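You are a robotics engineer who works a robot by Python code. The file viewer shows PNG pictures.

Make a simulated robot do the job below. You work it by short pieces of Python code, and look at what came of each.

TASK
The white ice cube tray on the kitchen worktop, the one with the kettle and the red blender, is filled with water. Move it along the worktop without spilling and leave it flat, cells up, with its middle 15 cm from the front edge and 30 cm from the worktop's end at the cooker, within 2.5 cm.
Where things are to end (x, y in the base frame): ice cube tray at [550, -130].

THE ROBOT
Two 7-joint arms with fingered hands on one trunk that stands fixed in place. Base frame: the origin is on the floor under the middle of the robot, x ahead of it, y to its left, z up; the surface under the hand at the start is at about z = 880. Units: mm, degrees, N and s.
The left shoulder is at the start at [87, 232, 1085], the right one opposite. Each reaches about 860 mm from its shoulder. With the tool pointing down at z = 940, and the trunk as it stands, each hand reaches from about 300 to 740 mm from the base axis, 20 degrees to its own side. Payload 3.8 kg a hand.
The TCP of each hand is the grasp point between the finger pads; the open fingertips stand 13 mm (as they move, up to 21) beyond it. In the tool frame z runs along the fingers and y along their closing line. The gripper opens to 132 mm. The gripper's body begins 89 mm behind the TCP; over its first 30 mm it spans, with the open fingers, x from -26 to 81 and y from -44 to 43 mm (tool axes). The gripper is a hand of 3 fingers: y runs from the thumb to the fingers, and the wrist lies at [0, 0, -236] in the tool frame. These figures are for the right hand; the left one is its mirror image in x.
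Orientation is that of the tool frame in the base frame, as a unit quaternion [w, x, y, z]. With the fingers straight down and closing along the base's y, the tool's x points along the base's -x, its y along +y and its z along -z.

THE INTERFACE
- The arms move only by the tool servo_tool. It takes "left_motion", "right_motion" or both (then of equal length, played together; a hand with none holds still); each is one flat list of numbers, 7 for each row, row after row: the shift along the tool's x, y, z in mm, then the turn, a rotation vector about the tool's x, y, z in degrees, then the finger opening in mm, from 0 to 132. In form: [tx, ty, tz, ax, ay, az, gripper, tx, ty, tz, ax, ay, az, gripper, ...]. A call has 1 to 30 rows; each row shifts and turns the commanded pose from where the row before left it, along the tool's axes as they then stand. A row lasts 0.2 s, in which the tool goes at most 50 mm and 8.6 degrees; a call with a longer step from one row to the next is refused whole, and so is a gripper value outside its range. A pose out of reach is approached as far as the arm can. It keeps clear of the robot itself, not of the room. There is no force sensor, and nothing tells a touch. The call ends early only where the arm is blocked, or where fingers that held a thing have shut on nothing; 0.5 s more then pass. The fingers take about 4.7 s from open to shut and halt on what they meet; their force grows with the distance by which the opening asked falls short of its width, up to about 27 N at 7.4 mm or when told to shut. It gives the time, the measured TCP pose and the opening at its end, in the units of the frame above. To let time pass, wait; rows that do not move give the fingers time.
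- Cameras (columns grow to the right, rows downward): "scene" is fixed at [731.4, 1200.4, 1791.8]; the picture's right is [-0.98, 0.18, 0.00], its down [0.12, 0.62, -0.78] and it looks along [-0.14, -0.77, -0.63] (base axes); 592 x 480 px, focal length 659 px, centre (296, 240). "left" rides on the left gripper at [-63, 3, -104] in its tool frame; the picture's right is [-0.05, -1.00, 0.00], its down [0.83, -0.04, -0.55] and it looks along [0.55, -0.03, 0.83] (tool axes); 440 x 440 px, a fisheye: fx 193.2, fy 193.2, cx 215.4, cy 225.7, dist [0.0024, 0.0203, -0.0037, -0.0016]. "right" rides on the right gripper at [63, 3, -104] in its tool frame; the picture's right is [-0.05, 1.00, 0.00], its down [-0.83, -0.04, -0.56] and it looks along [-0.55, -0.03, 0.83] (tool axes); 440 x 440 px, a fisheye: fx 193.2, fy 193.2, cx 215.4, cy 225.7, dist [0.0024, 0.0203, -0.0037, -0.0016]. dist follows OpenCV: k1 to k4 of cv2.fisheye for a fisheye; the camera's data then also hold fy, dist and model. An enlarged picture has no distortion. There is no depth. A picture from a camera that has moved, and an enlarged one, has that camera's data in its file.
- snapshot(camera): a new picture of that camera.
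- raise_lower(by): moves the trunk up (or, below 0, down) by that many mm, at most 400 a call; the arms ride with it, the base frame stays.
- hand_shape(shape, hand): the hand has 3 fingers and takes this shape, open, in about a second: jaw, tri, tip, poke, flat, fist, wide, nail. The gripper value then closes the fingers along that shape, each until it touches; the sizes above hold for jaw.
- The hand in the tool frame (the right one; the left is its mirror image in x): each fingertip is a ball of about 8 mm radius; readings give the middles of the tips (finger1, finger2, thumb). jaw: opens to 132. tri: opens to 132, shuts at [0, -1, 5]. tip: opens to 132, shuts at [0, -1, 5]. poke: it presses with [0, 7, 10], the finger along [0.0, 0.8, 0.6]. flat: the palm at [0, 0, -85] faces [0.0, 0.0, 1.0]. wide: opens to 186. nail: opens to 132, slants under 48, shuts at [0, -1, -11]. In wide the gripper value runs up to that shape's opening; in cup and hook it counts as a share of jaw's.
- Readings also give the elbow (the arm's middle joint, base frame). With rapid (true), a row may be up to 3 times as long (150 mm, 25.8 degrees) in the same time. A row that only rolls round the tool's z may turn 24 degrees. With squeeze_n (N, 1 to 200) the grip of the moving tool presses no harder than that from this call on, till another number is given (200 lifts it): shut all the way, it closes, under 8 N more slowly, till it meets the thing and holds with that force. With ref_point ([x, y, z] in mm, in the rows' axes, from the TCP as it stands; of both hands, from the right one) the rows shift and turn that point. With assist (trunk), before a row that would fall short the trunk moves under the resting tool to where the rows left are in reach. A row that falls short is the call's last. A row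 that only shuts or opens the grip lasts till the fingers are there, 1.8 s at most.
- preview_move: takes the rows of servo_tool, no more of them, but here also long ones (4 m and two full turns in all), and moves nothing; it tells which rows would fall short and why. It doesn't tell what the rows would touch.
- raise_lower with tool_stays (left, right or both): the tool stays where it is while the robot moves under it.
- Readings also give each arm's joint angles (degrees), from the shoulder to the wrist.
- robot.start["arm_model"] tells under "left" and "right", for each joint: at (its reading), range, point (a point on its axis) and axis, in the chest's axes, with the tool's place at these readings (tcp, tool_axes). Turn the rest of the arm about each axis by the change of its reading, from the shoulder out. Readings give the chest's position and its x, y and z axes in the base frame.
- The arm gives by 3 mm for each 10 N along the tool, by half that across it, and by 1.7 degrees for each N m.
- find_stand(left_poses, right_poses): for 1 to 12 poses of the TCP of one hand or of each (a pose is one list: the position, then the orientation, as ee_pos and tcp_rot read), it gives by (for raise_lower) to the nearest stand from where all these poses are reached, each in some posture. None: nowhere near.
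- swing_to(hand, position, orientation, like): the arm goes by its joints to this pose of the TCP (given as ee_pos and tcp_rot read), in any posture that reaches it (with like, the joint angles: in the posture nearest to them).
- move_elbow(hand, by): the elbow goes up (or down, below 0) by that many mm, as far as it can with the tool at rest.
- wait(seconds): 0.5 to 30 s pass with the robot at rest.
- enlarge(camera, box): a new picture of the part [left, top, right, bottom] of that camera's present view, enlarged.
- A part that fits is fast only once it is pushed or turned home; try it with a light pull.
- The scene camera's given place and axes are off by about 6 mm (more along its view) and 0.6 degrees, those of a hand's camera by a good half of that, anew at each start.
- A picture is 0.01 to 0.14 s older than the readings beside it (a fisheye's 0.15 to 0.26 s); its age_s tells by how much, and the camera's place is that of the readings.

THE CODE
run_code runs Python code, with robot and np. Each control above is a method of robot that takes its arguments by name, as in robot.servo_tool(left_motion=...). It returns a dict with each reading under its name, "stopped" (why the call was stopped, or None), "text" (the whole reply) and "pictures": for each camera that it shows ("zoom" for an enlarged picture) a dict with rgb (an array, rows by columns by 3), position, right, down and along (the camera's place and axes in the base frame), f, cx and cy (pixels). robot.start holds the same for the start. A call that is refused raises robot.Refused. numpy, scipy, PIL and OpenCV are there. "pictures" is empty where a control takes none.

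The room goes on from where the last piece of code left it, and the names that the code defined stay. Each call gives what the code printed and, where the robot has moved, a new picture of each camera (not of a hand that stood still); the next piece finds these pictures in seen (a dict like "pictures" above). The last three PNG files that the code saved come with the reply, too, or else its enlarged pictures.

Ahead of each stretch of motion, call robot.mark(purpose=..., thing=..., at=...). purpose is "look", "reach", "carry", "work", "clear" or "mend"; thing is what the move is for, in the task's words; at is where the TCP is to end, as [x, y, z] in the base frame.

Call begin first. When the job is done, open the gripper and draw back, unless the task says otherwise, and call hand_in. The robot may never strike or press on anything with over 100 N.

Request:
begin()

```text
The code runs in /workdir/runs/start0.
time_s: 0.0
left_ee_pos: [327.3, 292.5, 1114.7]
left_tcp_rot: [0.0, -0.001, 1.0, 0.0]
left_width: 132.1
left_shape: jaw
left_fingertips: [[-12.3, 73.8, 4.8], [12.3, 73.7, 4.7], [0.3, -75.0, 4.6]]
left_joint angles: [141.8, 99.2, -66.5, 119.7, -48.2, 115.2, -27.1]
left_elbow: [192.3, 517.0, 1205.6]
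right_ee_pos: [436.8, -38.5, 1128.3]
right_tcp_rot: [0.0, 0.001, 1.0, 0.0]
right_width: 131.8
right_shape: jaw
right_fingertips: [[12.3, 73.8, 4.6], [-11.5, 74.1, 4.5], [0.1, -74.8, 3.6]]
right_joint angles: [137.5, 46.5, -58.8, 87.5, 115.3, -115.2, -8.6]
right_elbow: [373.1, -294.5, 1226.6]
trunk travel left (down, up): [-370.0, 111.0]
chest position: [42.4, 0.5, 1068.8]
chest axes: [[0.889, 0.0003, -0.4579], [-0.0004, 1.0, 0.0], [0.4579, 0.0002, 0.889]]
at 0 s; pictures: scene, right, left
```

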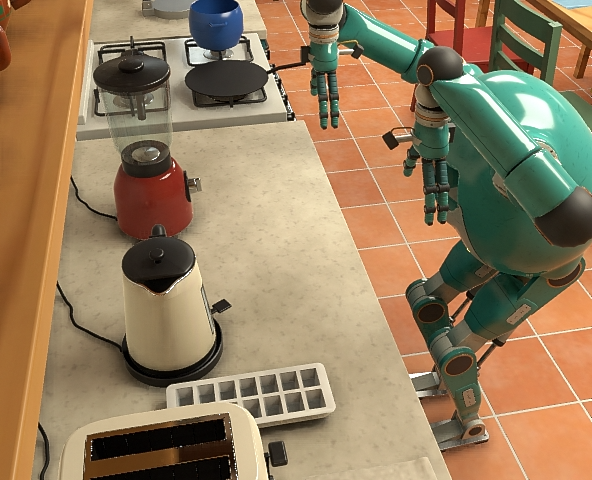

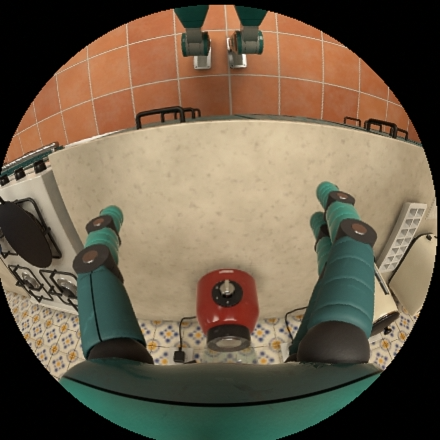

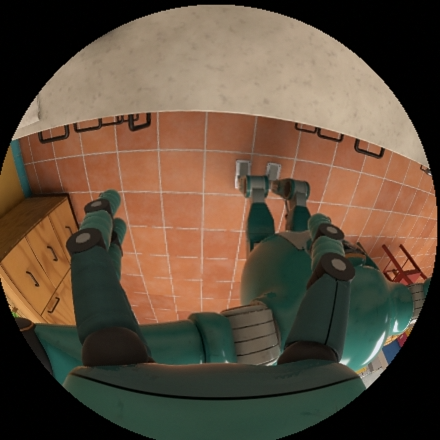

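```python
import numpy as np, cv2
from PIL import Image
S=robot.start
print(S.keys())
print(S['arm_model'])
for k,p in S['pictures'].items():
    print(k,{a:b for a,b in p.items() if a!='rgb'})
z1=robot.enlarge(camera='scene',box=[150,330,350,480])
z2=robot.enlarge(camera='right',box=[350,180,440,320])
z3=robot.enlarge(camera='scene',box=[270,350,350,430])
for z in (z1,z2,z3):
    print({a:b for a,b in z['pictures']['zoom'].items() if a!='rgb'},z['pictures']['zoom']['rgb'].shape)
```

```text
dict_keys(['stopped', 'text', 'time_s', 'left_ee_pos', 'left_tcp_rot', 'left_width', 'left_shape', 'left_fingertips', 'left_joint angles', 'left_elbow', 'right_ee_pos', 'right_tcp_rot', 'right_width', 'right_shape', 'right_fingertips', 'right_joint angles', 'right_elbow', 'trunk travel left (down, up)', 'chest position', 'chest axes', 'pictures', 'arm_model'])
{'left': {'at': [141.78, 99.19, -66.46, 119.69, -48.2, 115.16, -27.12], 'range': [[-66.0, 170.0], [-23.0, 147.0], [-147.0, 147.0], [2.0, 144.0], [-164.0, 164.0], [-115.0, 115.0], [-172.0, 172.0]], 'point': [[20.0, 173.9, 0.0], [32.6, 232.1, 34.8], [40.9, 320.5, 73.2], [67.7, 514.7, 188.8], [90.0, 455.6, 266.0], [125.0, 292.7, 380.8], [150.2, 292.7, 332.0]], 'axis': [[0.0, -0.9553, -0.2955], [-0.7856, -0.1828, 0.5911], [-0.0861, -0.9138, -0.3971], [0.9649, 0.0227, -0.2615], [-0.1728, 0.805, -0.5676], [0.7904, 0.4572, 0.4077], [-0.4585, 0.0001, 0.8887]], 'slides': [False, False, False, False, False, False, False], 'tcp': [233.3, 292.7, 170.8], 'tool_axes': [[-0.8887, -0.0014, -0.4585], [-0.0012, 1.0, -0.0007], [0.4585, -0.0001, -0.8887]]}, 'right': {'at': [137.48, 46.53, -58.8, 87.54, 115.31, -115.17, -8.62], 'range': [[-66.0, 170.0], [-23.0, 147.0], [-147.0, 147.0], [2.0, 144.0], [-164.0, 164.0], [-115.0, 115.0], [-172.0, 172.0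]], 'point': [[20.0, -173.9, 0.0], [33.8, -232.4, 33.9], [90.8, -259.4, 107.2], [220.8, -295.3, 290.5], [231.4, -219.5, 354.5], [216.5, -38.5, 443.8], [241.7, -38.5, 394.9]], 'axis': [[0.0, -0.9553, 0.2955], [0.7371, -0.1997, -0.6456], [0.5891, -0.2782, 0.7587], [-0.802, -0.3159, 0.5069], [-0.0732, 0.8943, 0.4415], [0.8788, -0.1514, 0.4526], [0.458, 0.0009, -0.889]], 'slides': [False, False, False, False, False, False, False], 'tcp': [324.8, -38.3, 233.7], 'tool_axes': [[-0.889, 0.0016, -0.4579], [0.001, 1.0, 0.0015], [0.458, 0.0009, -0.889]]}}
scene {'position': array([ 731.4, 1200.4, 1791.8]), 'right': array([-0.9829,  0.1839,  0.    ]), 'down': array([ 0.1154,  0.617 , -0.7785]), 'along': array([-0.1431, -0.7652, -0.6277]), 'f': 659.4, 'cx': 296.0, 'cy': 240.0, 'age_s': 0.132}
right {'position': array([ 376.2,  -34.5, 1232.1]), 'right': array([0.0523, 0.9986, 0.0014]), 'down': array([ 0.8308, -0.0443,  0.5547]), 'along': array([ 0.5541, -0.0279, -0.832 ]), 'f': 193.2, 'cx': 215.4, 'cy': 225.7, 'fy': 193.2, 'dist': array([ 0.0024,  0.0203, -0.0037, -0.0016]), 'model': 'fisheye', 'age_s': 0.251}
left {'position': array([ 391.4,  296.3, 1216.4]), 'right': array([ 5.390e-02, -9.986e-01, -4.000e-04]), 'down': array([-0.8312, -0.0451,  0.5541]), 'along': array([-0.5533, -0.0296, -0.8325]), 'f': 193.2, 'cx': 215.4, 'cy': 225.7, 'fy': 193.2, 'dist': array([ 0.0024,  0.0203, -0.0037, -0.0016]), 'model': 'fisheye', 'age_s': 0.212}
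{'position': array([ 731.4, 1200.4, 1791.8]), 'right': array([-0.9829,  0.1839,  0.    ]), 'down': array([ 0.1154,  0.617 , -0.7785]), 'along': array([-0.1431, -0.7652, -0.6277]), 'f': 1951.8, 'cx': 432.2, 'cy': -230.4, 'age_s': 0.132} (480, 592, 3)
{'position': array([ 376.2,  -34.5, 1232.1]), 'right': array([0.0523, 0.9986, 0.0014]), 'down': array([ 0.8308, -0.0443,  0.5547]), 'along': array([ 0.5541, -0.0279, -0.832 ]), 'f': 102.6, 'cx': 219.8, 'cy': 219.8, 'age_s': 0.251} (440, 440, 3)
{'position': array([ 731.4, 1200.4, 1791.8]), 'right': array([-0.9829,  0.1839,  0.    ]), 'down': array([ 0.1154,  0.617 , -0.7785]), 'along': array([-0.1431, -0.7652, -0.6277]), 'f': 3956.4, 'cx': 212.0, 'cy': -660.0, 'age_s': 0.132} (480, 592, 3)
at 0 s; pictures: 002_zoom.png, 003_zoom.png, 004_zoom.png
```

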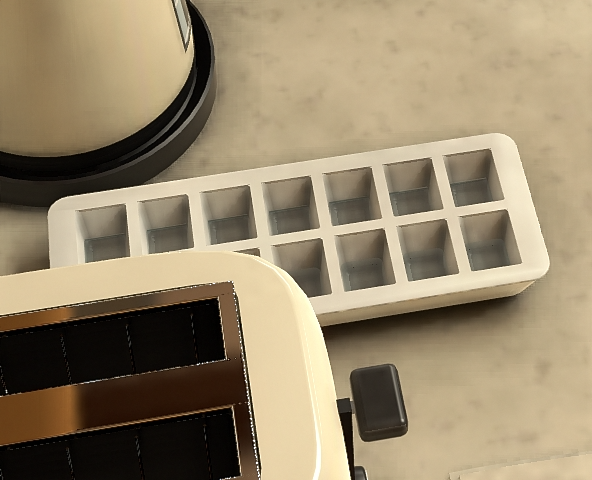

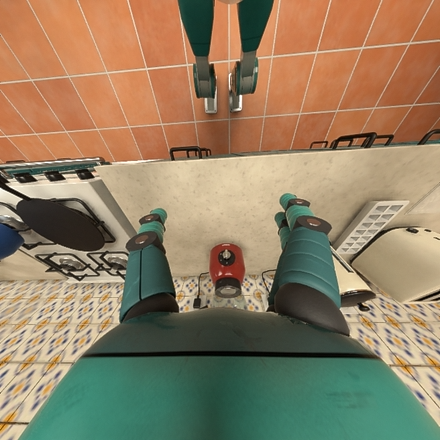

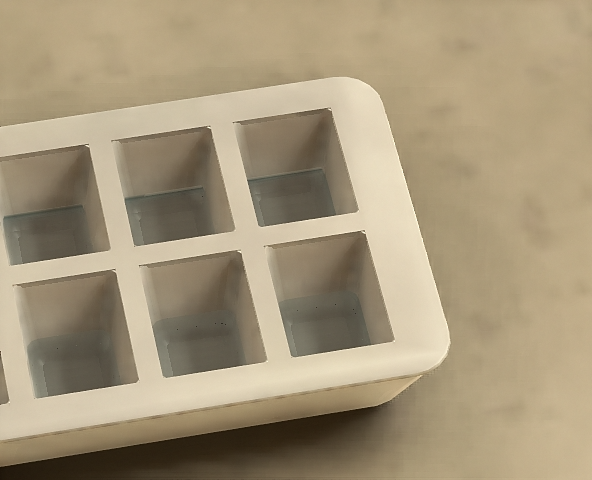

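```python
from scipy.spatial.transform import Rotation as R
def ray(p,u,v):
    if p.get('model')=='fisheye':
        K=np.array([[p['f'],0,p['cx']],[0,p['fy'],p['cy']],[0,0,1.]])
        x=(u-p['cx'])/p['f']; y=(v-p['cy'])/p['fy']; td=np.hypot(x,y); t=td
        k=p['dist']
        for i in range(20):
            f=t*(1+k[0]*t**2+k[1]*t**4+k[2]*t**6+k[3]*t**8)-td
            df=1+3*k[0]*t**2+5*k[1]*t**4+7*k[2]*t**6+9*k[3]*t**8
            t-=f/df
        d=np.array([np.sin(t)*x/td,np.sin(t)*y/td,np.cos(t)])
    else:
        d=np.array([(u-p['cx'])/p['f'],(v-p['cy'])/p['f'],1.])
    d=d[0]*np.array(p['right'])+d[1]*np.array(p['down'])+d[2]*np.array(p['along'])
    return np.array(p['position']),d/np.linalg.norm(d)
def onz(p,u,v,z):
    o,d=ray(p,u,v); return o+d*(z-o[2])/d[2]
def proj(p,P):
    q=np.array(P,float)-np.array(p['position'])
    x,y,z=q@np.array(p['right']),q@np.array(p['down']),q@np.array(p['along'])
    if p.get('model')=='fisheye':
        r=np.hypot(x,y);t=np.arctan2(r,z);k=p['dist']
        td=t*(1+k[0]*t**2+k[1]*t**4+k[2]*t**6+k[3]*t**8)
        return np.array([p['cx']+p['f']*td*x/r,p['cy']+p['fy']*td*y/r])
    return np.array([p['cx']+p['f']*x/z,p['cy']+p['f']*y/z])
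def tri(*obs):
    A=np.zeros((3,3));b=np.zeros(3);rs=[ray(*o) for o in obs]
    for o,d in rs:
        M=np.eye(3)-np.outer(d,d);A+=M;b+=M@o
    P=np.linalg.solve(A,b)
    return P,[np.linalg.norm((np.eye(3)-np.outer(d,d))@(P-o)) for o,d in rs]
np.set_printoptions(precision=1,suppress=True)
sc=S['pictures']['scene'];Z1=z1['pictures']['zoom'];Z3=z3['pictures']['zoom'];r0=S['pictures']['right']
for z in (905,915):
    print(z,[onz(Z1,*uv,z) for uv in [(47,199),(512,130),(553,277)]])
print('edge',[onz(sc,*uv,880) for uv in [(304,121),(450,479),(76,141)]])
print('target',proj(sc,[550,-130,880]))
print('kettle base',[onz(sc,*uv,880) for uv in [(122,357),(224,345),(173,390)]])
print('blender base',[onz(sc,*uv,880) for uv in [(118,225),(194,215),(160,242)]])
print('toaster',[onz(sc,*uv,1060) for uv in [(65,430),(250,402),(268,479)]])
Image.fromarray(r0['rgb'][170:340,330:440]).resize((660,1020),Image.BICUBIC).save('a.png')
z=robot.enlarge(camera='right',box=[375,195,430,280]); Zr=z['pictures']['zoom']; print({a:b for a,b in Zr.items() if a!='rgb'})
Image.fromarray(Zr['rgb']).resize((880,880),Image.BICUBIC).save('b.png')
Image.fromarray(sc['rgb']).resize((1184,960),Image.BICUBIC).save('c.png')
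```

```text
905 [array([816.1, 461.5, 905. ]), array([545.2, 460.4, 905. ]), array([545.6, 566.4, 905. ])]
915 [array([815.1, 469.8, 915. ]), array([547.3, 468.7, 915. ]), array([547.7, 573.6, 915. ])]
edge [array([ 402.3, -435.9,  880. ]), array([399.9, 700.7, 880. ]), array([1030.4, -440.3,  880. ])]
target [268.9 186.2]
kettle base [array([894.2, 361.9, 880. ]), array([710.3, 367. , 880. ]), array([806.7, 453.6, 880. ])]
blender base [array([910.2, -38.6, 880. ]), array([738.4, -45. , 880. ]), array([818.2,  40.9, 880. ])]
toaster [array([ 932.8,  640.5, 1060. ]), array([ 690.1,  640.6, 1060. ]), array([ 683.5,  758.5, 1060. ])]
{'position': array([ 376.2,  -34.5, 1232.1]), 'right': array([0.1, 1. , 0. ]), 'down': array([ 0.8, -0. ,  0.6]), 'along': array([ 0.6, -0. , -0.8]), 'f': 473.6, 'cx': -506.8, 'cy': 165.6, 'age_s': 0.251}
at 0 s; pictures: a.png, b.png, c.png
```

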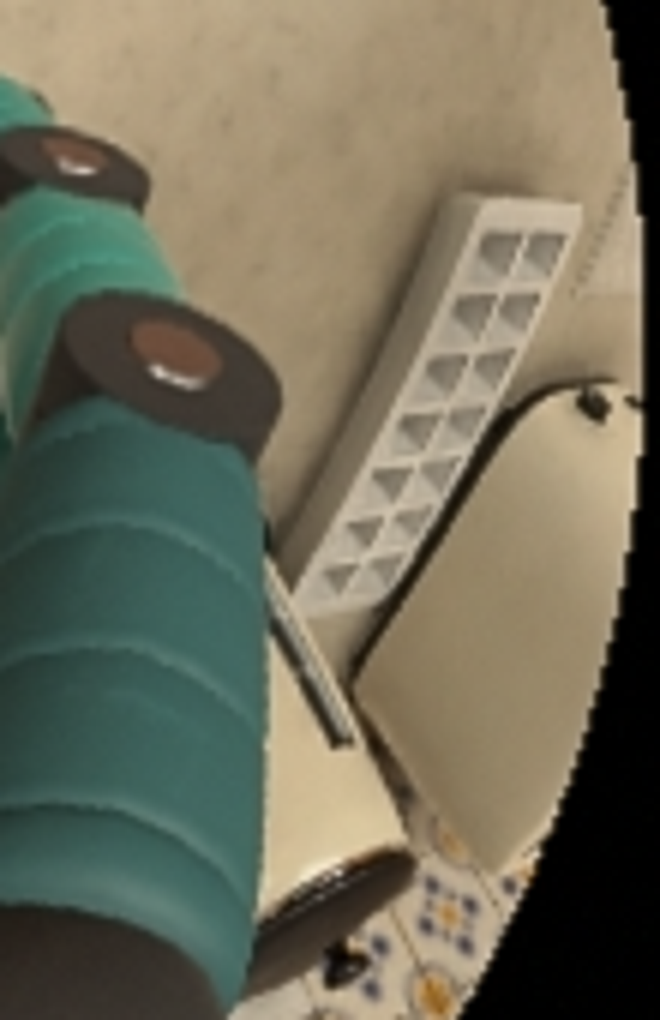

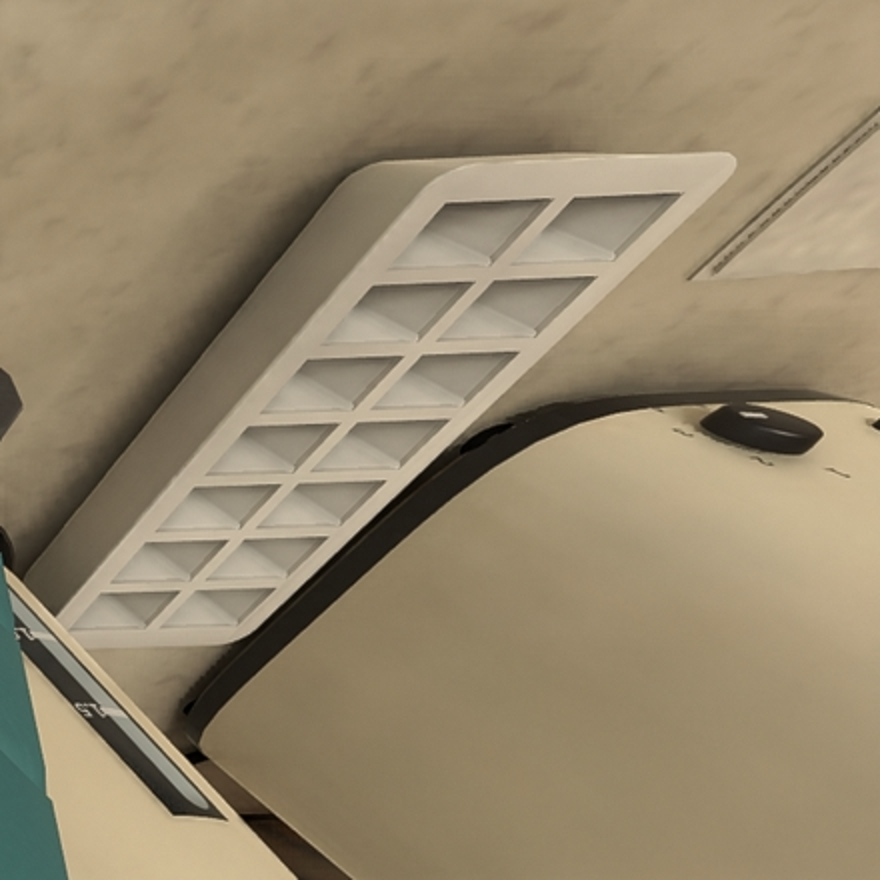

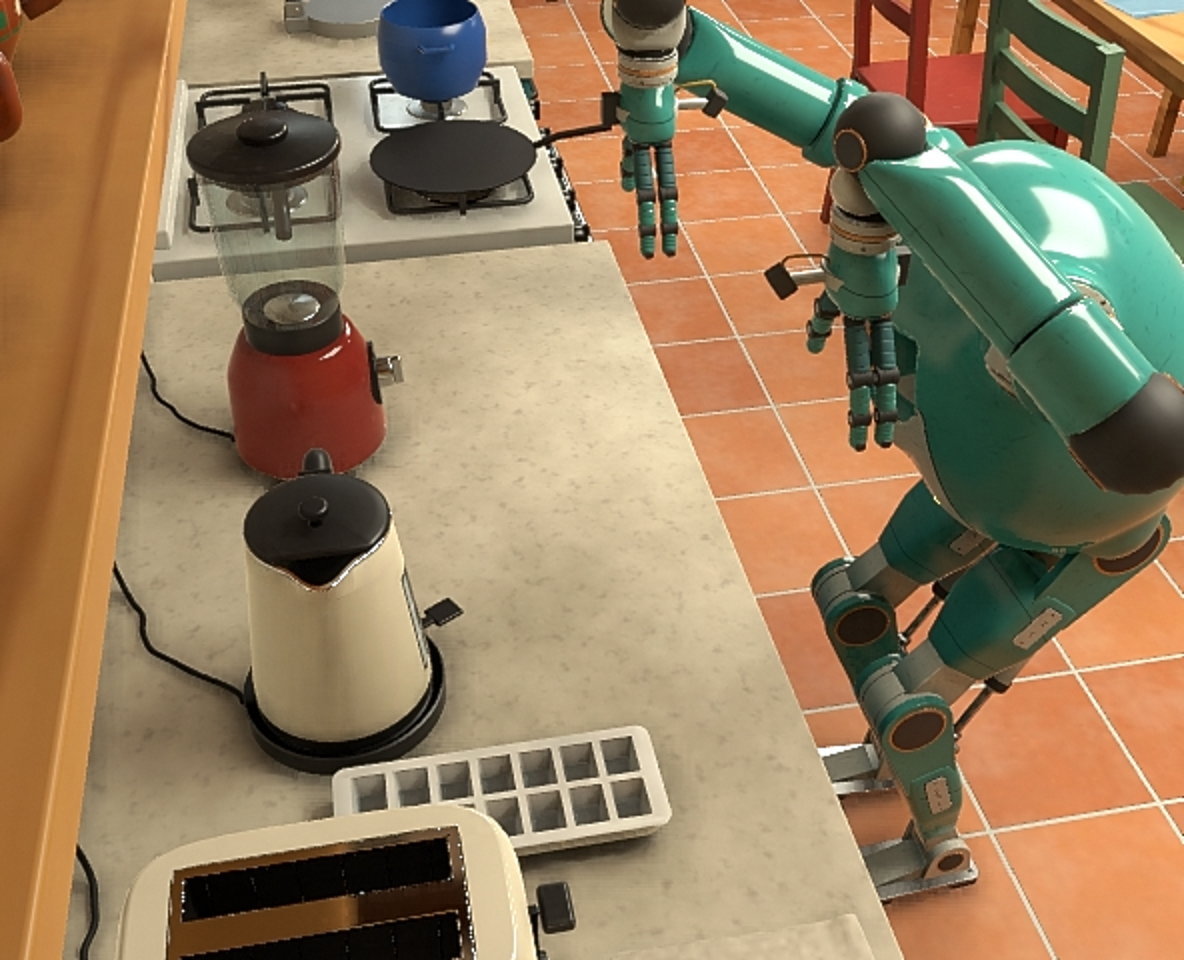

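```python
print(tri((Zr,447/2,202/2),(Z3,331,108)))
print(tri((Zr,683/2,193/2),(Z3,394,340)))
print(tri((Zr,68/2,629/2),(Z1,75,210)))
print('bottom edge',[onz(Zr,u/2,v/2,880) for u,v in [(340,182),(25,578),(385,160)]])
print('toaster foot',[onz(Zr,u/2,v/2,880) for u,v in [(185,712),(460,447),(560,405),(750,390)]])
print('cloth',onz(Zr,345,140,880),onz(sc,427,457,880))
za=robot.enlarge(camera='scene',box=[110,220,260,400])['pictures']['zoom']
zb=robot.enlarge(camera='scene',box=[190,380,310,480])['pictures']['zoom']
zc=robot.enlarge(camera='scene',box=[370,40,520,230])['pictures']['zoom']
```

```text
(array([559.5, 486.3, 920.9]), [np.float64(4.1487057275043036), np.float64(4.148705727504182)])
(array([559.6, 567.4, 921.5]), [np.float64(3.9378681163805336), np.float64(3.937868116380495)])
(array([796.4, 487.8, 920.7]), [np.float64(3.619889742927711), np.float64(3.6198897429282457)])
bottom edge [array([567.3, 505.2, 880. ]), array([801.2, 507.3, 880. ]), array([558.3, 516.1, 880. ])]
toaster foot [array([929.5, 671.7, 880. ]), array([716.8, 668. , 880. ]), array([692.2, 694.2, 880. ]), array([687.6, 775.4, 880. ])]
cloth [623.3 690.8 880. ] [421.5 658.2 880. ]
at 0 s; pictures: 006_zoom.png, 007_zoom.png, 008_zoom.png
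```

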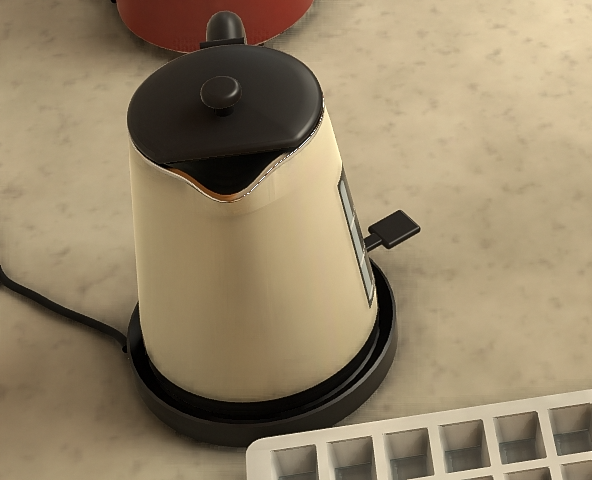

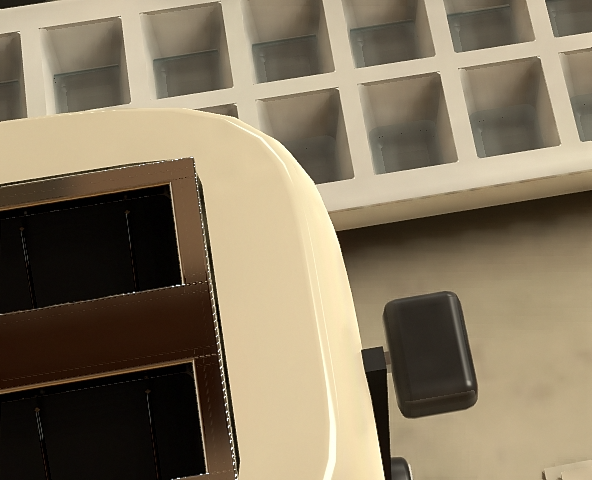

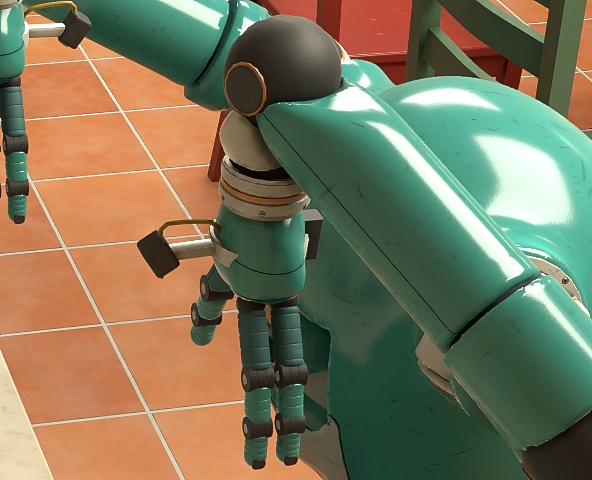

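```python
def Rq(q): return R.from_quat([q[1],q[2],q[3],q[0]])
def qR(r):
    q=r.as_quat(); return [q[3],q[0],q[1],q[2]]
Rr=Rq(S['right_tcp_rot']);Pr=np.array(S['right_ee_pos'])
for nm,uv,x in [('tb',(120,352),5),('t1',(92,258),10),('t2',(101,224),9),('ttip',(113,213),0),('fb',(335,342),17),('f1',(357,232),22),('f2',(341,198),21),('ftip',(326,189),12)]:
    o,d=ray(r0,*uv);o=Rr.inv().apply(o-Pr);d=Rr.inv().apply(d);print(nm,o+d*(x-o[0])/d[0])
print('switch',[onz(za,420,229,z) for z in (900,920,940)])
print('knob',[onz(sc,201,185,z) for z in (930,960,990)])
print('shelf',[(onz(sc,92,0,z),onz(sc,32,479,z)) for z in (1350,1450,1550)])
D=Rq([0,0,1,0])
def ori(yaw=0,tilt=0): return R.from_euler('z',yaw,degrees=True)*R.from_euler('y',-tilt,degrees=True)*D
for tilt in (0,10,20,30):
  for flip in (0,180):
    F=R.from_euler('z',flip,degrees=True)
    ps=[[680,523,900]+qR(ori(0,tilt)*F),[680,523,980]+qR(ori(0,tilt)*F),[530,480,930]+qR(ori(0,tilt)*F),[550,-130,900]+qR(ori(0,tilt)*F)]
    try:
        r=robot.find_stand(left_poses=[[float(a) for a in p] for p in ps]); print(tilt,flip,r['text'])
    except Exception as e: print(e)
```

```text
tb [  5.  -27.9 -87.1]
t1 [ 10.  -54.3 -49.8]
t2 [  9.  -66.2 -19.3]
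ttip [  0.  -75.5  10.1]
fb [ 17.   30.2 -90.4]
f1 [ 22.   56.6 -54.4]
f2 [ 21.   68.7 -23. ]
ftip [12.  79.3  9.6]
switch [array([686.6, 288.3, 900. ]), array([687.6, 308.8, 920. ]), array([688.6, 329.2, 940. ])]
knob [array([714.4, -90.8, 930. ]), array([715. , -45.8, 960. ]), array([715.6,  -0.9, 990. ])]
shelf [(array([ 884.1, -142.5, 1350. ]), array([ 873.3,  901.7, 1350. ])), (array([ 849.5,  161.5, 1450. ]), array([ 841.2,  969.3, 1450. ])), (array([ 814.9,  465.4, 1550. ]), array([ 809.1, 1036.9, 1550. ]))]
0 0 by: None
0 180 by: None
10 0 by: None
10 180 by: None
20 0 by: None
20 180 by: None
30 0 by: None
30 180 by: None
at 0 s; pictures: scene
```

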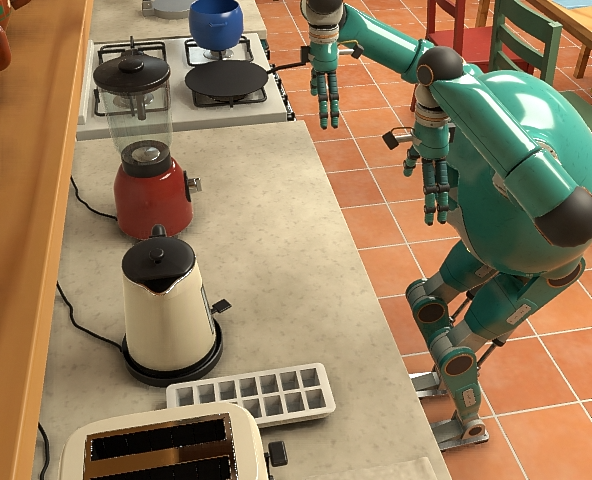

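```python
def fs(p,o,hand='left'):
    r=robot.find_stand(**{hand+'_poses':[[float(a) for a in list(p)+qR(o)]]}); return r['text']
print(ori(0,30).apply([0,0,1]))
for tilt in (0,15,30,45,60):
    print(tilt,[fs([x,523,900],ori(0,tilt)) for x in (580,630,680)],[fs([550,-130,900],ori(yaw,tilt)) for yaw in (0,-30,-60)])
```

```text
[ 0.5  0.  -0.9]
0 ['by: 0.0', 'by: None', 'by: None'] ['by: 0.0', 'by: 0.0', 'by: 0.0']
15 ['by: 0.0', 'by: 0.0', 'by: None'] ['by: 100.0', 'by: 0.0', 'by: 0.0']
30 ['by: 0.0', 'by: 0.0', 'by: 0.0'] ['by: 100.0', 'by: 100.0', 'by: 0.0']
45 ['by: 0.0', 'by: 0.0', 'by: -100.0'] ['by: 0.0', 'by: 0.0', 'by: 0.0']
60 ['by: 0.0', 'by: 0.0', 'by: 0.0'] ['by: 0.0', 'by: 0.0', 'by: 0.0']
at 0 s; pictures: scene
```

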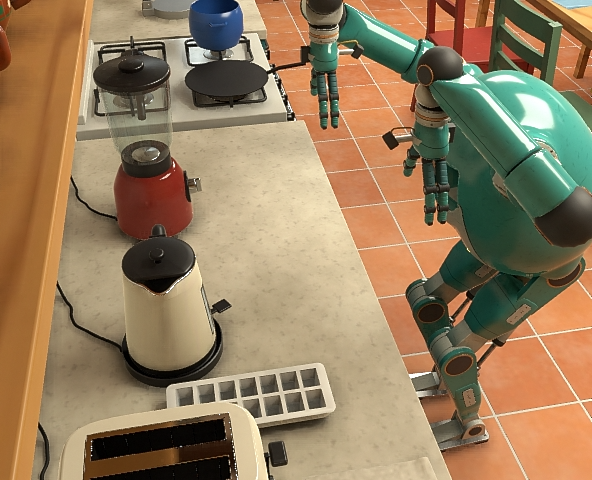

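```python
def rows_from(P0,R0,poses):
    rows=[];P=np.array(P0,float);Rc=R0
    for p,o,g in poses:
        p=np.array(p,float)
        rows+=list(Rc.inv().apply(p-P))+list((Rc.inv()*o).as_rotvec(degrees=True))+[g]
        P=p;Rc=o
    return [float(a) for a in rows]
PL=np.array(S['left_ee_pos']);RL=Rq(S['left_tcp_rot'])
for tilt in (25,30,35,40,45):
  for yaw in (0,-25):
    ps=[([480,480,1050],ori(0,tilt*.7),132),([640,523,980],ori(0,tilt),132),([680,523,900],ori(0,tilt),132),([680,523,925],ori(0,tilt),132),([520,480,925],ori(0,tilt),132),([510,200,925],ori(yaw/2,tilt),132),([550,-130,925],ori(yaw,tilt),132),([550,-130,900],ori(yaw,tilt),132)]
    r=robot.preview_move(left_motion=rows_from(PL,RL,ps)); print(tilt,yaw,r['text'])
print(r.keys())
```

```text
25 0 left hand would fall short: row 7, 8 (row 7: the arm would meet the other arm; short by 218.0 mm and 0.0 degrees; the last pose is in reach with the trunk moved by 50.0 mm; with assist the robot looks for a place from which the rows are in reach)
left fingertips at the last pose, as now bent (base frame): [[564.0, -56.0, 900.0], [542.0, -56.0, 890.0], [552.0, -205.0, 896.0]]
25 -25 left hand would fall short: row 7, 8 (row 7: the arm would meet the other arm; short by 189.0 mm and 7.0 degrees; the last pose is in reach with the trunk moved by 50.0 mm; with assist the robot looks for a place from which the rows are in reach)
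left fingertips at the last pose, as now bent (base frame): [[594.0, -68.0, 900.0], [574.0, -59.0, 890.0], [520.0, -199.0, 896.0]]
30 0 left hand would fall short: row 7, 8 (row 7: the arm would meet the other arm; short by 216.0 mm and 0.0 degrees; the last pose is in reach with the trunk moved by 50.0 mm; with assist the robot looks for a place from which the rows are in reach)
left fingertips at the last pose, as now bent (base frame): [[563.0, -56.0, 901.0], [543.0, -56.0, 889.0], [552.0, -205.0, 896.0]]
30 -25 left hand would fall short: row 7, 8 (row 7: the arm would meet the other arm; short by 183.0 mm and 7.0 degrees; the last pose is in reach with the trunk moved by 50.0 mm; with assist the robot looks for a place from which the rows are in reach)
left fingertips at the last pose, as now bent (base frame): [[593.0, -68.0, 901.0], [575.0, -60.0, 889.0], [521.0, -199.0, 896.0]]
35 0 left hand would fall short: row 7, 8 (row 7: the arm would meet the other arm; short by 210.0 mm and 0.0 degrees; the last pose is in reach with the trunk moved by 50.0 mm; with assist the robot looks for a place from which the rows are in reach)
left fingertips at the last pose, as now bent (base frame): [[563.0, -56.0, 903.0], [544.0, -56.0, 889.0], [553.0, -205.0, 897.0]]
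35 -25 left hand would fall short: row 7, 8 (row 7: the arm would meet the other arm; short by 173.0 mm and 6.0 degrees; another posture of the arm reaches the last pose; with assist the robot looks for a place from which the rows are in reach)
left fingertips at the last pose, as now bent (base frame): [[593.0, -68.0, 903.0], [576.0, -60.0, 889.0], [521.0, -199.0, 897.0]]
40 0 left hand would fall short: row 7, 8 (row 7: the arm would meet the other arm; short by 186.0 mm and 0.0 degrees; another posture of the arm reaches the last pose; with assist the robot looks for a place from which the rows are in reach)
left fingertips at the last pose, as now bent (base frame): [[563.0, -56.0, 904.0], [545.0, -56.0, 888.0], [553.0, -205.0, 897.0]]
40 -25 left hand would fall short: row 7, 8 (row 7: the arm would meet the other arm; short by 154.0 mm and 5.0 degrees; another posture of the arm reaches the last pose; with assist the robot looks for a place from which the rows are in reach)
left fingertips at the last pose, as now bent (base frame): [[593.0, -68.0, 904.0], [576.0, -60.0, 888.0], [521.0, -199.0, 897.0]]
45 0 every row is in reach
left fingertips at the last pose, as now bent (base frame): [[563.0, -56.0, 905.0], [546.0, -56.0, 888.0], [553.0, -205.0, 897.0]]
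45 -25 left hand would fall short: row 7 (row 7: the arm would meet the other arm; short by 93.0 mm and 4.0 degrees; another posture of the arm reaches the last pose; with assist the robot looks for a place from which the rows are in reach)
left fingertips at the last pose, as now bent (base frame): [[593.0, -68.0, 905.0], [577.0, -61.0, 888.0], [521.0, -199.0, 897.0]]
dict_keys(['stopped', 'text', 'left hand would fall short', 'left fingertips at the last pose, as now bent (base frame)', 'pictures'])
at 0 s; pictures: scene
```

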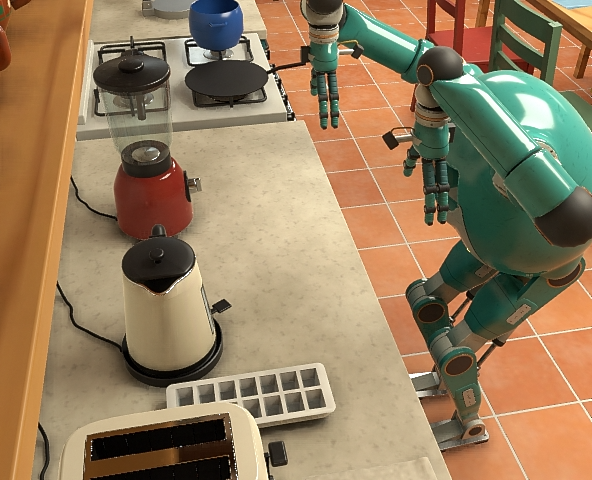

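```python
PR=np.array(S['right_ee_pos']);RR=Rq(S['right_tcp_rot'])
for tilt in (25,30):
 for rp in ([400,-330,1128],[370,-400,1128]):
  for yaw in (0,-20):
    ps=[([500,440,1070],ori(0,tilt*.6),132),([635,523,1000],ori(0,tilt),132),([690,530,903],ori(0,tilt),132),([690,530,930],ori(0,tilt),132),([520,480,930],ori(0,tilt),132),([520,200,930],ori(yaw/2,tilt),132),([550,-130,930],ori(yaw,tilt),132),([555,-135,903],ori(yaw,tilt),132),([510,-130,1000],ori(yaw,tilt),132)]
    r=robot.preview_move(left_motion=rows_from(PL,RL,ps),right_motion=rows_from(PR,RR,[(rp,RR,132)]*len(ps))); print(tilt,rp,yaw,r['text'].split('\nleft fingertips')[0])
```

```text
25 [400, -330, 1128] 0 every row is in reach
25 [400, -330, 1128] -20 every row is in reach
25 [370, -400, 1128] 0 right hand would fall short: row 1, 2, 3, 4, 5, 6, 7, 8, 9 (row 1: joint 1, 6 at its end (1 is at the shoulder); short by 43.0 mm and 0.0 degrees; another posture of the arm reaches the last pose; with assist the robot looks for a place from which the rows are in reach)
25 [370, -400, 1128] -20 right hand would fall short: row 1, 2, 3, 4, 5, 6, 7, 8, 9 (row 1: joint 1, 6 at its end (1 is at the shoulder); short by 43.0 mm and 0.0 degrees; another posture of the arm reaches the last pose; with assist the robot looks for a place from which the rows are in reach)
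30 [400, -330, 1128] 0 every row is in reach
30 [400, -330, 1128] -20 every row is in reach
30 [370, -400, 1128] 0 right hand would fall short: row 1, 2, 3, 4, 5, 6, 7, 8, 9 (row 1: joint 1, 6 at its end (1 is at the shoulder); short by 43.0 mm and 0.0 degrees; another posture of the arm reaches the last pose; with assist the robot looks for a place from which the rows are in reach)
30 [370, -400, 1128] -20 right hand would fall short: row 1, 2, 3, 4, 5, 6, 7, 8, 9 (row 1: joint 1, 6 at its end (1 is at the shoulder); short by 43.0 mm and 0.0 degrees; another posture of the arm reaches the last pose; with assist the robot looks for a place from which the rows are in reach)
at 0 s; pictures: scene
```

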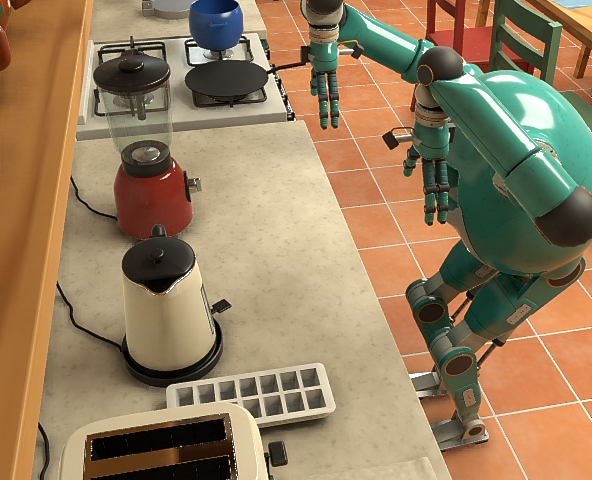

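```python
from math import comb
def mj(t): return 10*t**3-15*t**4+6*t**5
def sm(t): return 0.5-0.5*np.cos(np.pi*t)
def bez(pts,s):
    n=len(pts)-1; return sum(comb(n,i)*(1-s)**(n-i)*s**i*np.array(p,float) for i,p in enumerate(pts))
def path(pts,R0,R1,g0,g1,n,ease=sm):
    rv=(R0.inv()*R1).as_rotvec()
    return [(bez(pts,ease(i/n)),R0*R.from_rotvec(rv*ease(i/n)),g0+(g1-g0)*i/n) for i in range(1,n+1)]
G=ori(0,25)
pre=np.array([645,523,985.])
lm=rows_from(PL,RL,path([PL,[540,523,1100],pre],RL,G,132,132,16))
rm=rows_from(PR,RR,path([PR,[400,-330,1128]],RR,RR,132,132,16))
pv=robot.preview_move(left_motion=lm,right_motion=rm);print(pv['text'])
if pv['text'].startswith('every row'):
    robot.mark(purpose='reach',thing='ice cube tray',at=[645,523,985])
    r=robot.servo_tool(left_motion=lm,right_motion=rm);print(r['text'])
```

```text
every row is in reach
left fingertips at the last pose, as now bent (base frame): [[659.0, 597.0, 985.0], [637.0, 597.0, 975.0], [647.0, 448.0, 981.0]]
right fingertips at the last pose, as now bent (base frame): [[390.0, -256.0, 1123.0], [414.0, -256.0, 1123.0], [401.0, -405.0, 1124.0]]
time_s: 3.7
left_ee_pos: [647.0, 524.3, 982.9]
left_tcp_rot: [0.218, 0.003, 0.976, 0.0]
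left_width: 132.1
left_shape: jaw
left_fingertips: [[-12.3, 73.8, 4.8], [12.3, 73.7, 4.7], [0.3, -75.0, 4.6]]
left_joint angles: [116.0, 90.0, -82.2, 65.1, -78.6, 71.7, -88.5]
left_elbow: [251.9, 501.8, 1154.0]
right_ee_pos: [402.8, -328.3, 1126.6]
right_tcp_rot: [0.0, 0.0, 1.0, 0.001]
right_width: 131.8
right_shape: jaw
right_fingertips: [[12.3, 73.8, 4.6], [-11.5, 74.1, 4.5], [0.1, -74.8, 3.6]]
right_joint angles: [151.7, 95.3, -85.7, 103.6, 122.1, -115.1, -43.6]
right_elbow: [200.4, -504.2, 1225.4]
left joints allow a turn about the tool's z of: [80.0, -260.0]
right joints allow a turn about the tool's z of: [210.0, -120.0]
trunk travel left (down, up): [-370.0, 111.0]
chest position: [41.9, 0.5, 1070.1]
chest axes: [[0.8897, 0.0, -0.4566], [0.0, 1.0, 0.0], [0.4566, 0.0, 0.8897]]
at 4 s; pictures: scene, right, left
```

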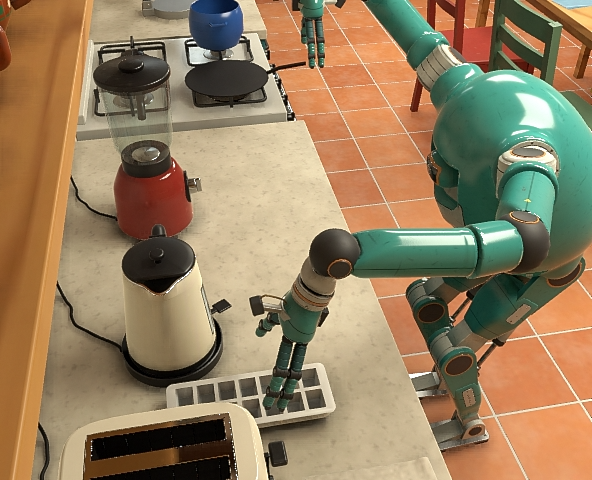

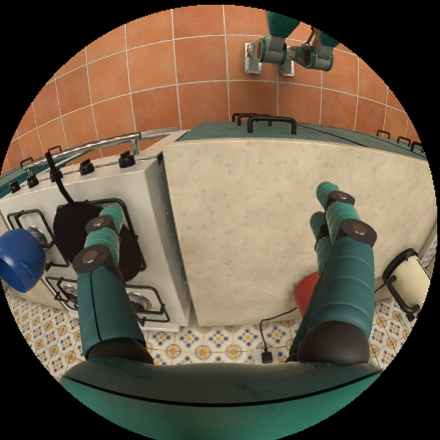

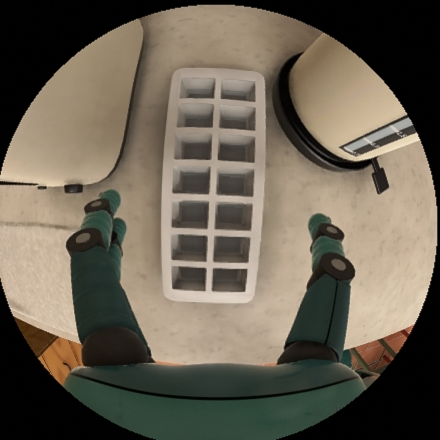

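```python
L1=robot.snapshot(camera='left')['pictures']['left']; R1=seen['right']
ZL=robot.enlarge(camera='left',box=[150,60,280,310])['pictures']['zoom']
print({a:b for a,b in ZL.items() if a!='rgb'})
Image.fromarray(ZL['rgb']).resize((1320,1320),Image.BICUBIC).save('a.png')
ZL2=robot.enlarge(camera='left',box=[155,190,275,310])['pictures']['zoom']
Image.fromarray(ZL2['rgb']).resize((880,880),Image.BICUBIC).save('b.png')
ZS=robot.enlarge(camera='scene',box=[225,290,355,435])['pictures']['zoom']
Image.fromarray(ZS['rgb']).resize((1184,960),Image.BICUBIC).save('c.png')
Pm=np.array(r['left_ee_pos']);Rm=Rq(r['left_tcp_rot'])
for t in r['left_fingertips']: print(proj(ZS,Pm+Rm.apply(t))*2, proj(L1,Pm+Rm.apply(t)))
```

```text
{'position': array([ 660.7,  527.1, 1101.4]), 'right': array([ 0., -1.,  0.]), 'down': array([-1. , -0. ,  0.2]), 'along': array([-0.2, -0. , -1. ]), 'f': 261.7, 'cx': 220.6, 'cy': 312.9, 'age_s': 0.196}
[448.  780.8] [106. 195.]
[546.7 794.4] [113.5 225.6]
[407.4 306.1] [319.6 221.3]
at 4 s; pictures: a.png, b.png, c.png
```

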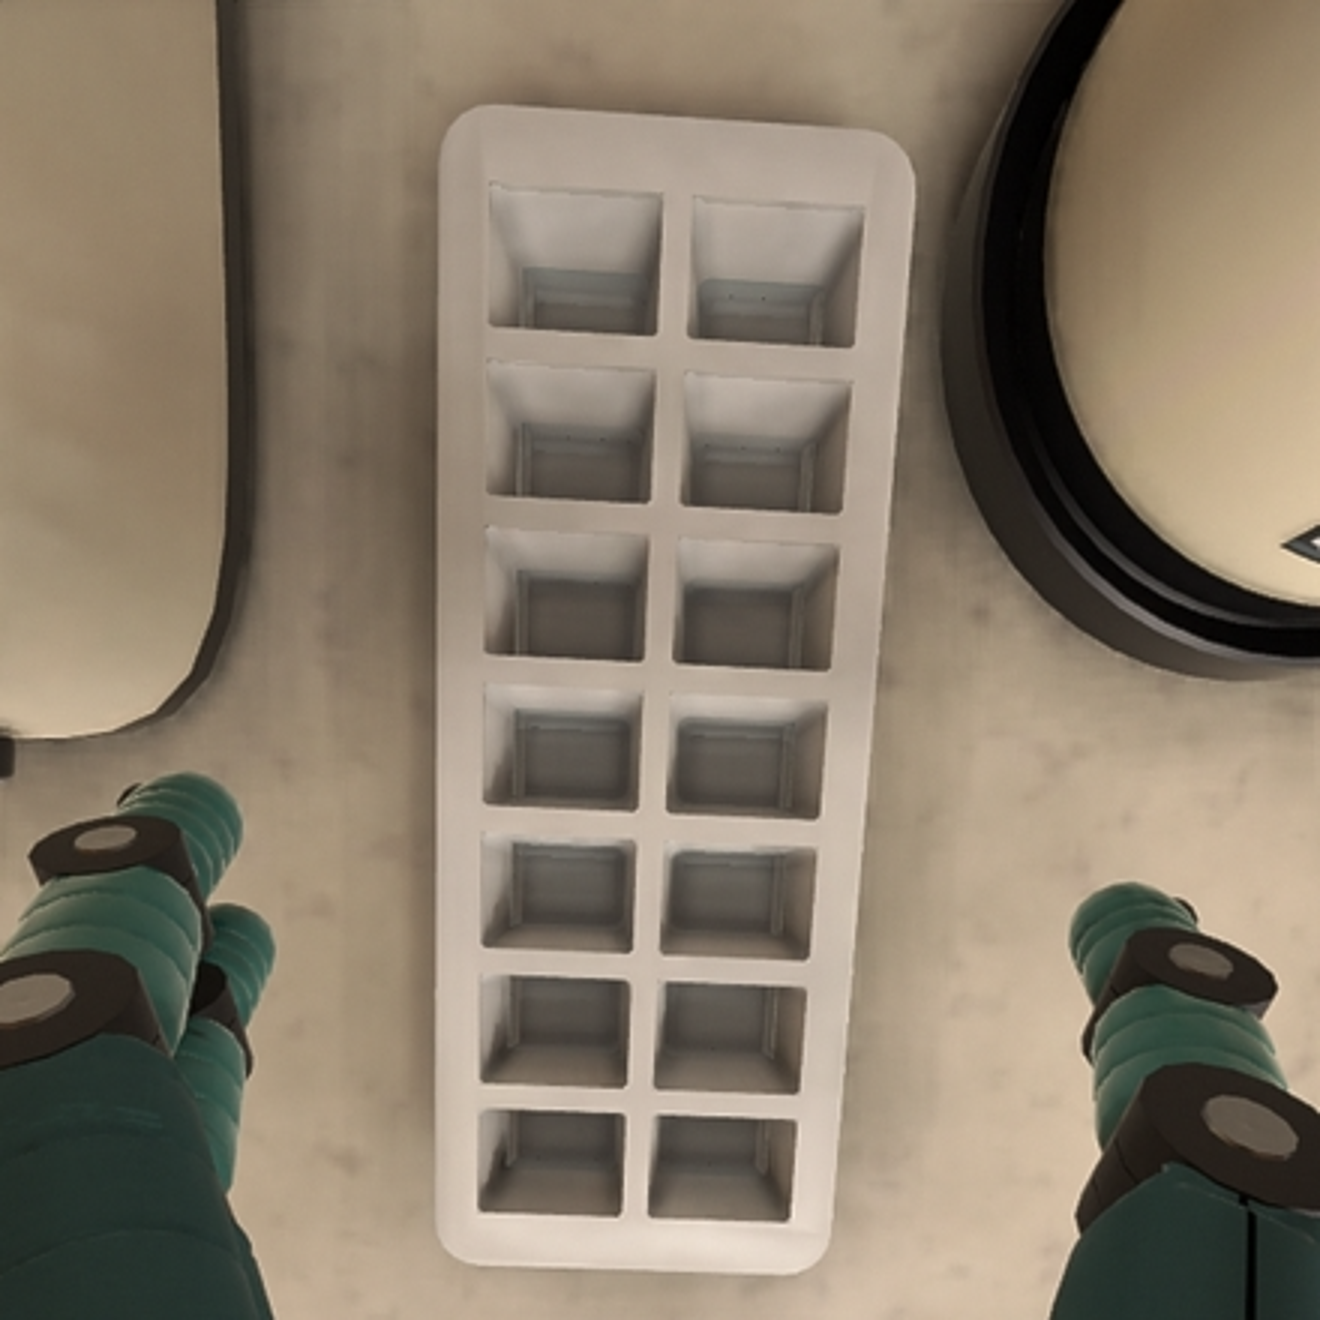

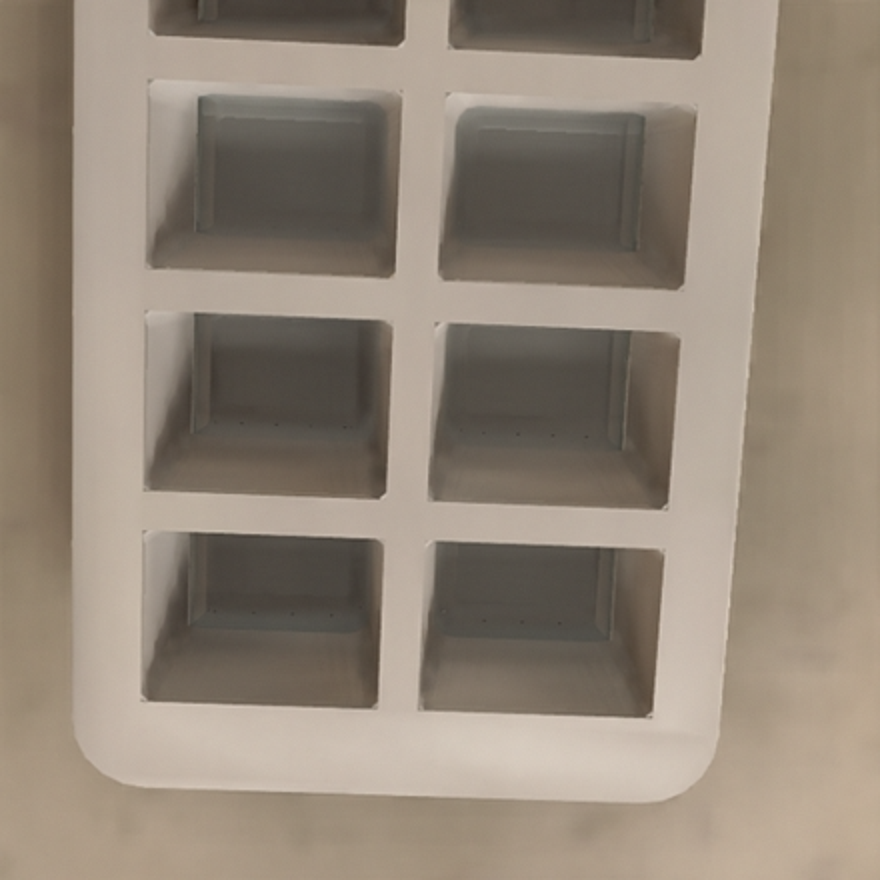

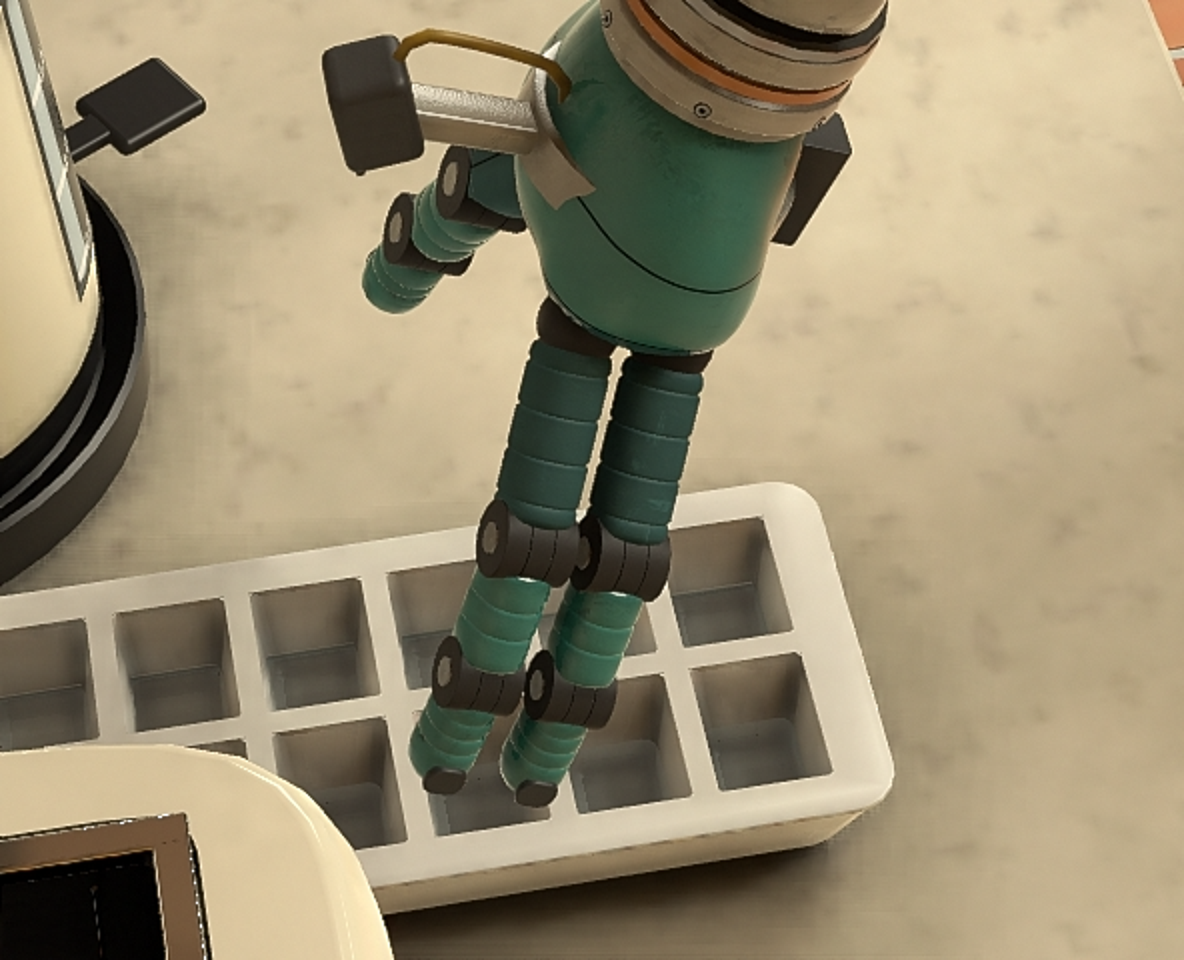

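```python
def cor(p):
    q=dict(p); k=p['f']/(2*ZS['f']); q['cx']=p['cx']-9*k; q['cy']=p['cy']-31*k; return q
A=tri((ZL,791/3,1221/3),(cor(Z3),331,108));B=tri((ZL,478/3,1212/3),(cor(Z3),394,340));C=tri((ZL,865/3,206/3),(cor(Z1),75,210))
print(A,B,C)
zt=np.mean([A[0][2],B[0][2],C[0][2]])
for z in (zt,915):
    cs=[onz(ZL,u/3,v/3,z) for u,v in [(791,1221),(478,1212),(865,206),(490,182)]];print(z,cs,np.mean(cs,0))
    print(' outer',[onz(ZL,u/3,v/3,z) for u,v in [(439,180),(436,1220),(916,200),(832,1230),(680,116),(630,1270)]])
print('bottom near side',onz(cor(Z3),385,405,880),onz(cor(Z3),10,463,880),'flange',onz(cor(Z3),400,372,zt))
print('switch',tri((L1,383,191),(cor(za),412,220)))
print('kettle base',[onz(ZL,u/3,v/3,880) for u,v in [(941,350),(1040,600),(1240,680)]])
print('worktop corner',onz(R1,165,144,880),onz(cor(sc),304,121,880),tri((R1,165,144),(cor(sc),304,121)),onz(R1,260,138,880),onz(R1,190,290,880))
print('knob',tri((r0,227,285),(cor(sc),201,185)))
```

```text
(array([560.2, 486. , 910.9]), [np.float64(1.341998133823021), np.float64(1.341998133823029)]) (array([559.9, 566.8, 910.6]), [np.float64(1.3623948528912515), np.float64(1.3623948528913628)]) (array([798.4, 483.3, 904.9]), [np.float64(0.9128267343112151), np.float64(0.9128267343111494)])
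908.8310405057001 [array([557.7, 484.8, 908.8]), array([557.5, 566.8, 908.8]), array([794.8, 484.9, 908.8]), array([794.7, 566.3, 908.8])] [676.2 525.7 908.8]
 outer [array([794.5, 577.2, 908.8]), array([554.9, 577.7, 908.8]), array([796.6, 473.8, 908.8]), array([555.5, 473.7, 908.8]), array([809.5, 526. , 908.8]), array([542.4, 526.6, 908.8])]
915 [array([561. , 486.1, 915. ]), array([560.8, 565.6, 915. ]), array([790.5, 486.2, 915. ]), array([790.4, 565. , 915. ])] [675.7 525.7 915. ]
 outer [array([790.2, 575.6, 915. ]), array([558.2, 576.1, 915. ]), array([792.2, 475.5, 915. ]), array([558.9, 475.4, 915. ]), array([804.8, 526. , 915. ]), array([546.2, 526.6, 915. ])]
bottom near side [562.4 566.1 880. ] [665.9 565.6 880. ] flange [561.5 576.7 908.8]
switch (array([689.5, 290.7, 900.8]), [np.float64(1.148265797000603), np.float64(1.1482657970008086)])
kettle base [array([783.3, 456.2, 880. ]), array([723.7, 423.3, 880. ]), array([705.6, 365.4, 880. ])]
worktop corner [ 390.  -420.9  880. ] [ 403.8 -408.7  880. ] (array([ 395.9, -425.6,  868.6]), [np.float64(4.460794054292084), np.float64(4.460794054292038)]) [ 388.5 -248.9  880. ] [ 798.6 -426.   880. ]
knob (array([713.8, -25.9, 961.4]), [np.float64(0.8059744191854441), np.float64(0.805974419185625)])
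at 4 s; pictures: none, as the robot has not moved
```

```python
gr=np.array([676,526,908.5])
robot.mark(purpose='reach',thing='ice cube tray',at=[676,526,906])
lm=rows_from(pre,G,path([pre,gr],G,G,132,122,8))
r=robot.servo_tool(left_motion=lm,squeeze_n=16);print(r['stopped'],r['left_ee_pos'],r['left_tcp_rot'],r['left_width'],r['left_fingertips'])
if r['stopped'] is None and np.linalg.norm(np.array(r['left_ee_pos'])-[676,526,906])<4:
    r=robot.servo_tool(left_motion=[0,0,0,0,0,0,0],squeeze_n=16);print(r['text'])
```

```text
None [676.7, 525.7, 910.3] [0.217, 0.002, 0.976, 0.001] 120.7 [[-12.1, 68.9, 6.1], [12.1, 69.2, 6.2], [0.3, -69.1, 4.3]]
at 6 s; pictures: scene, left
```

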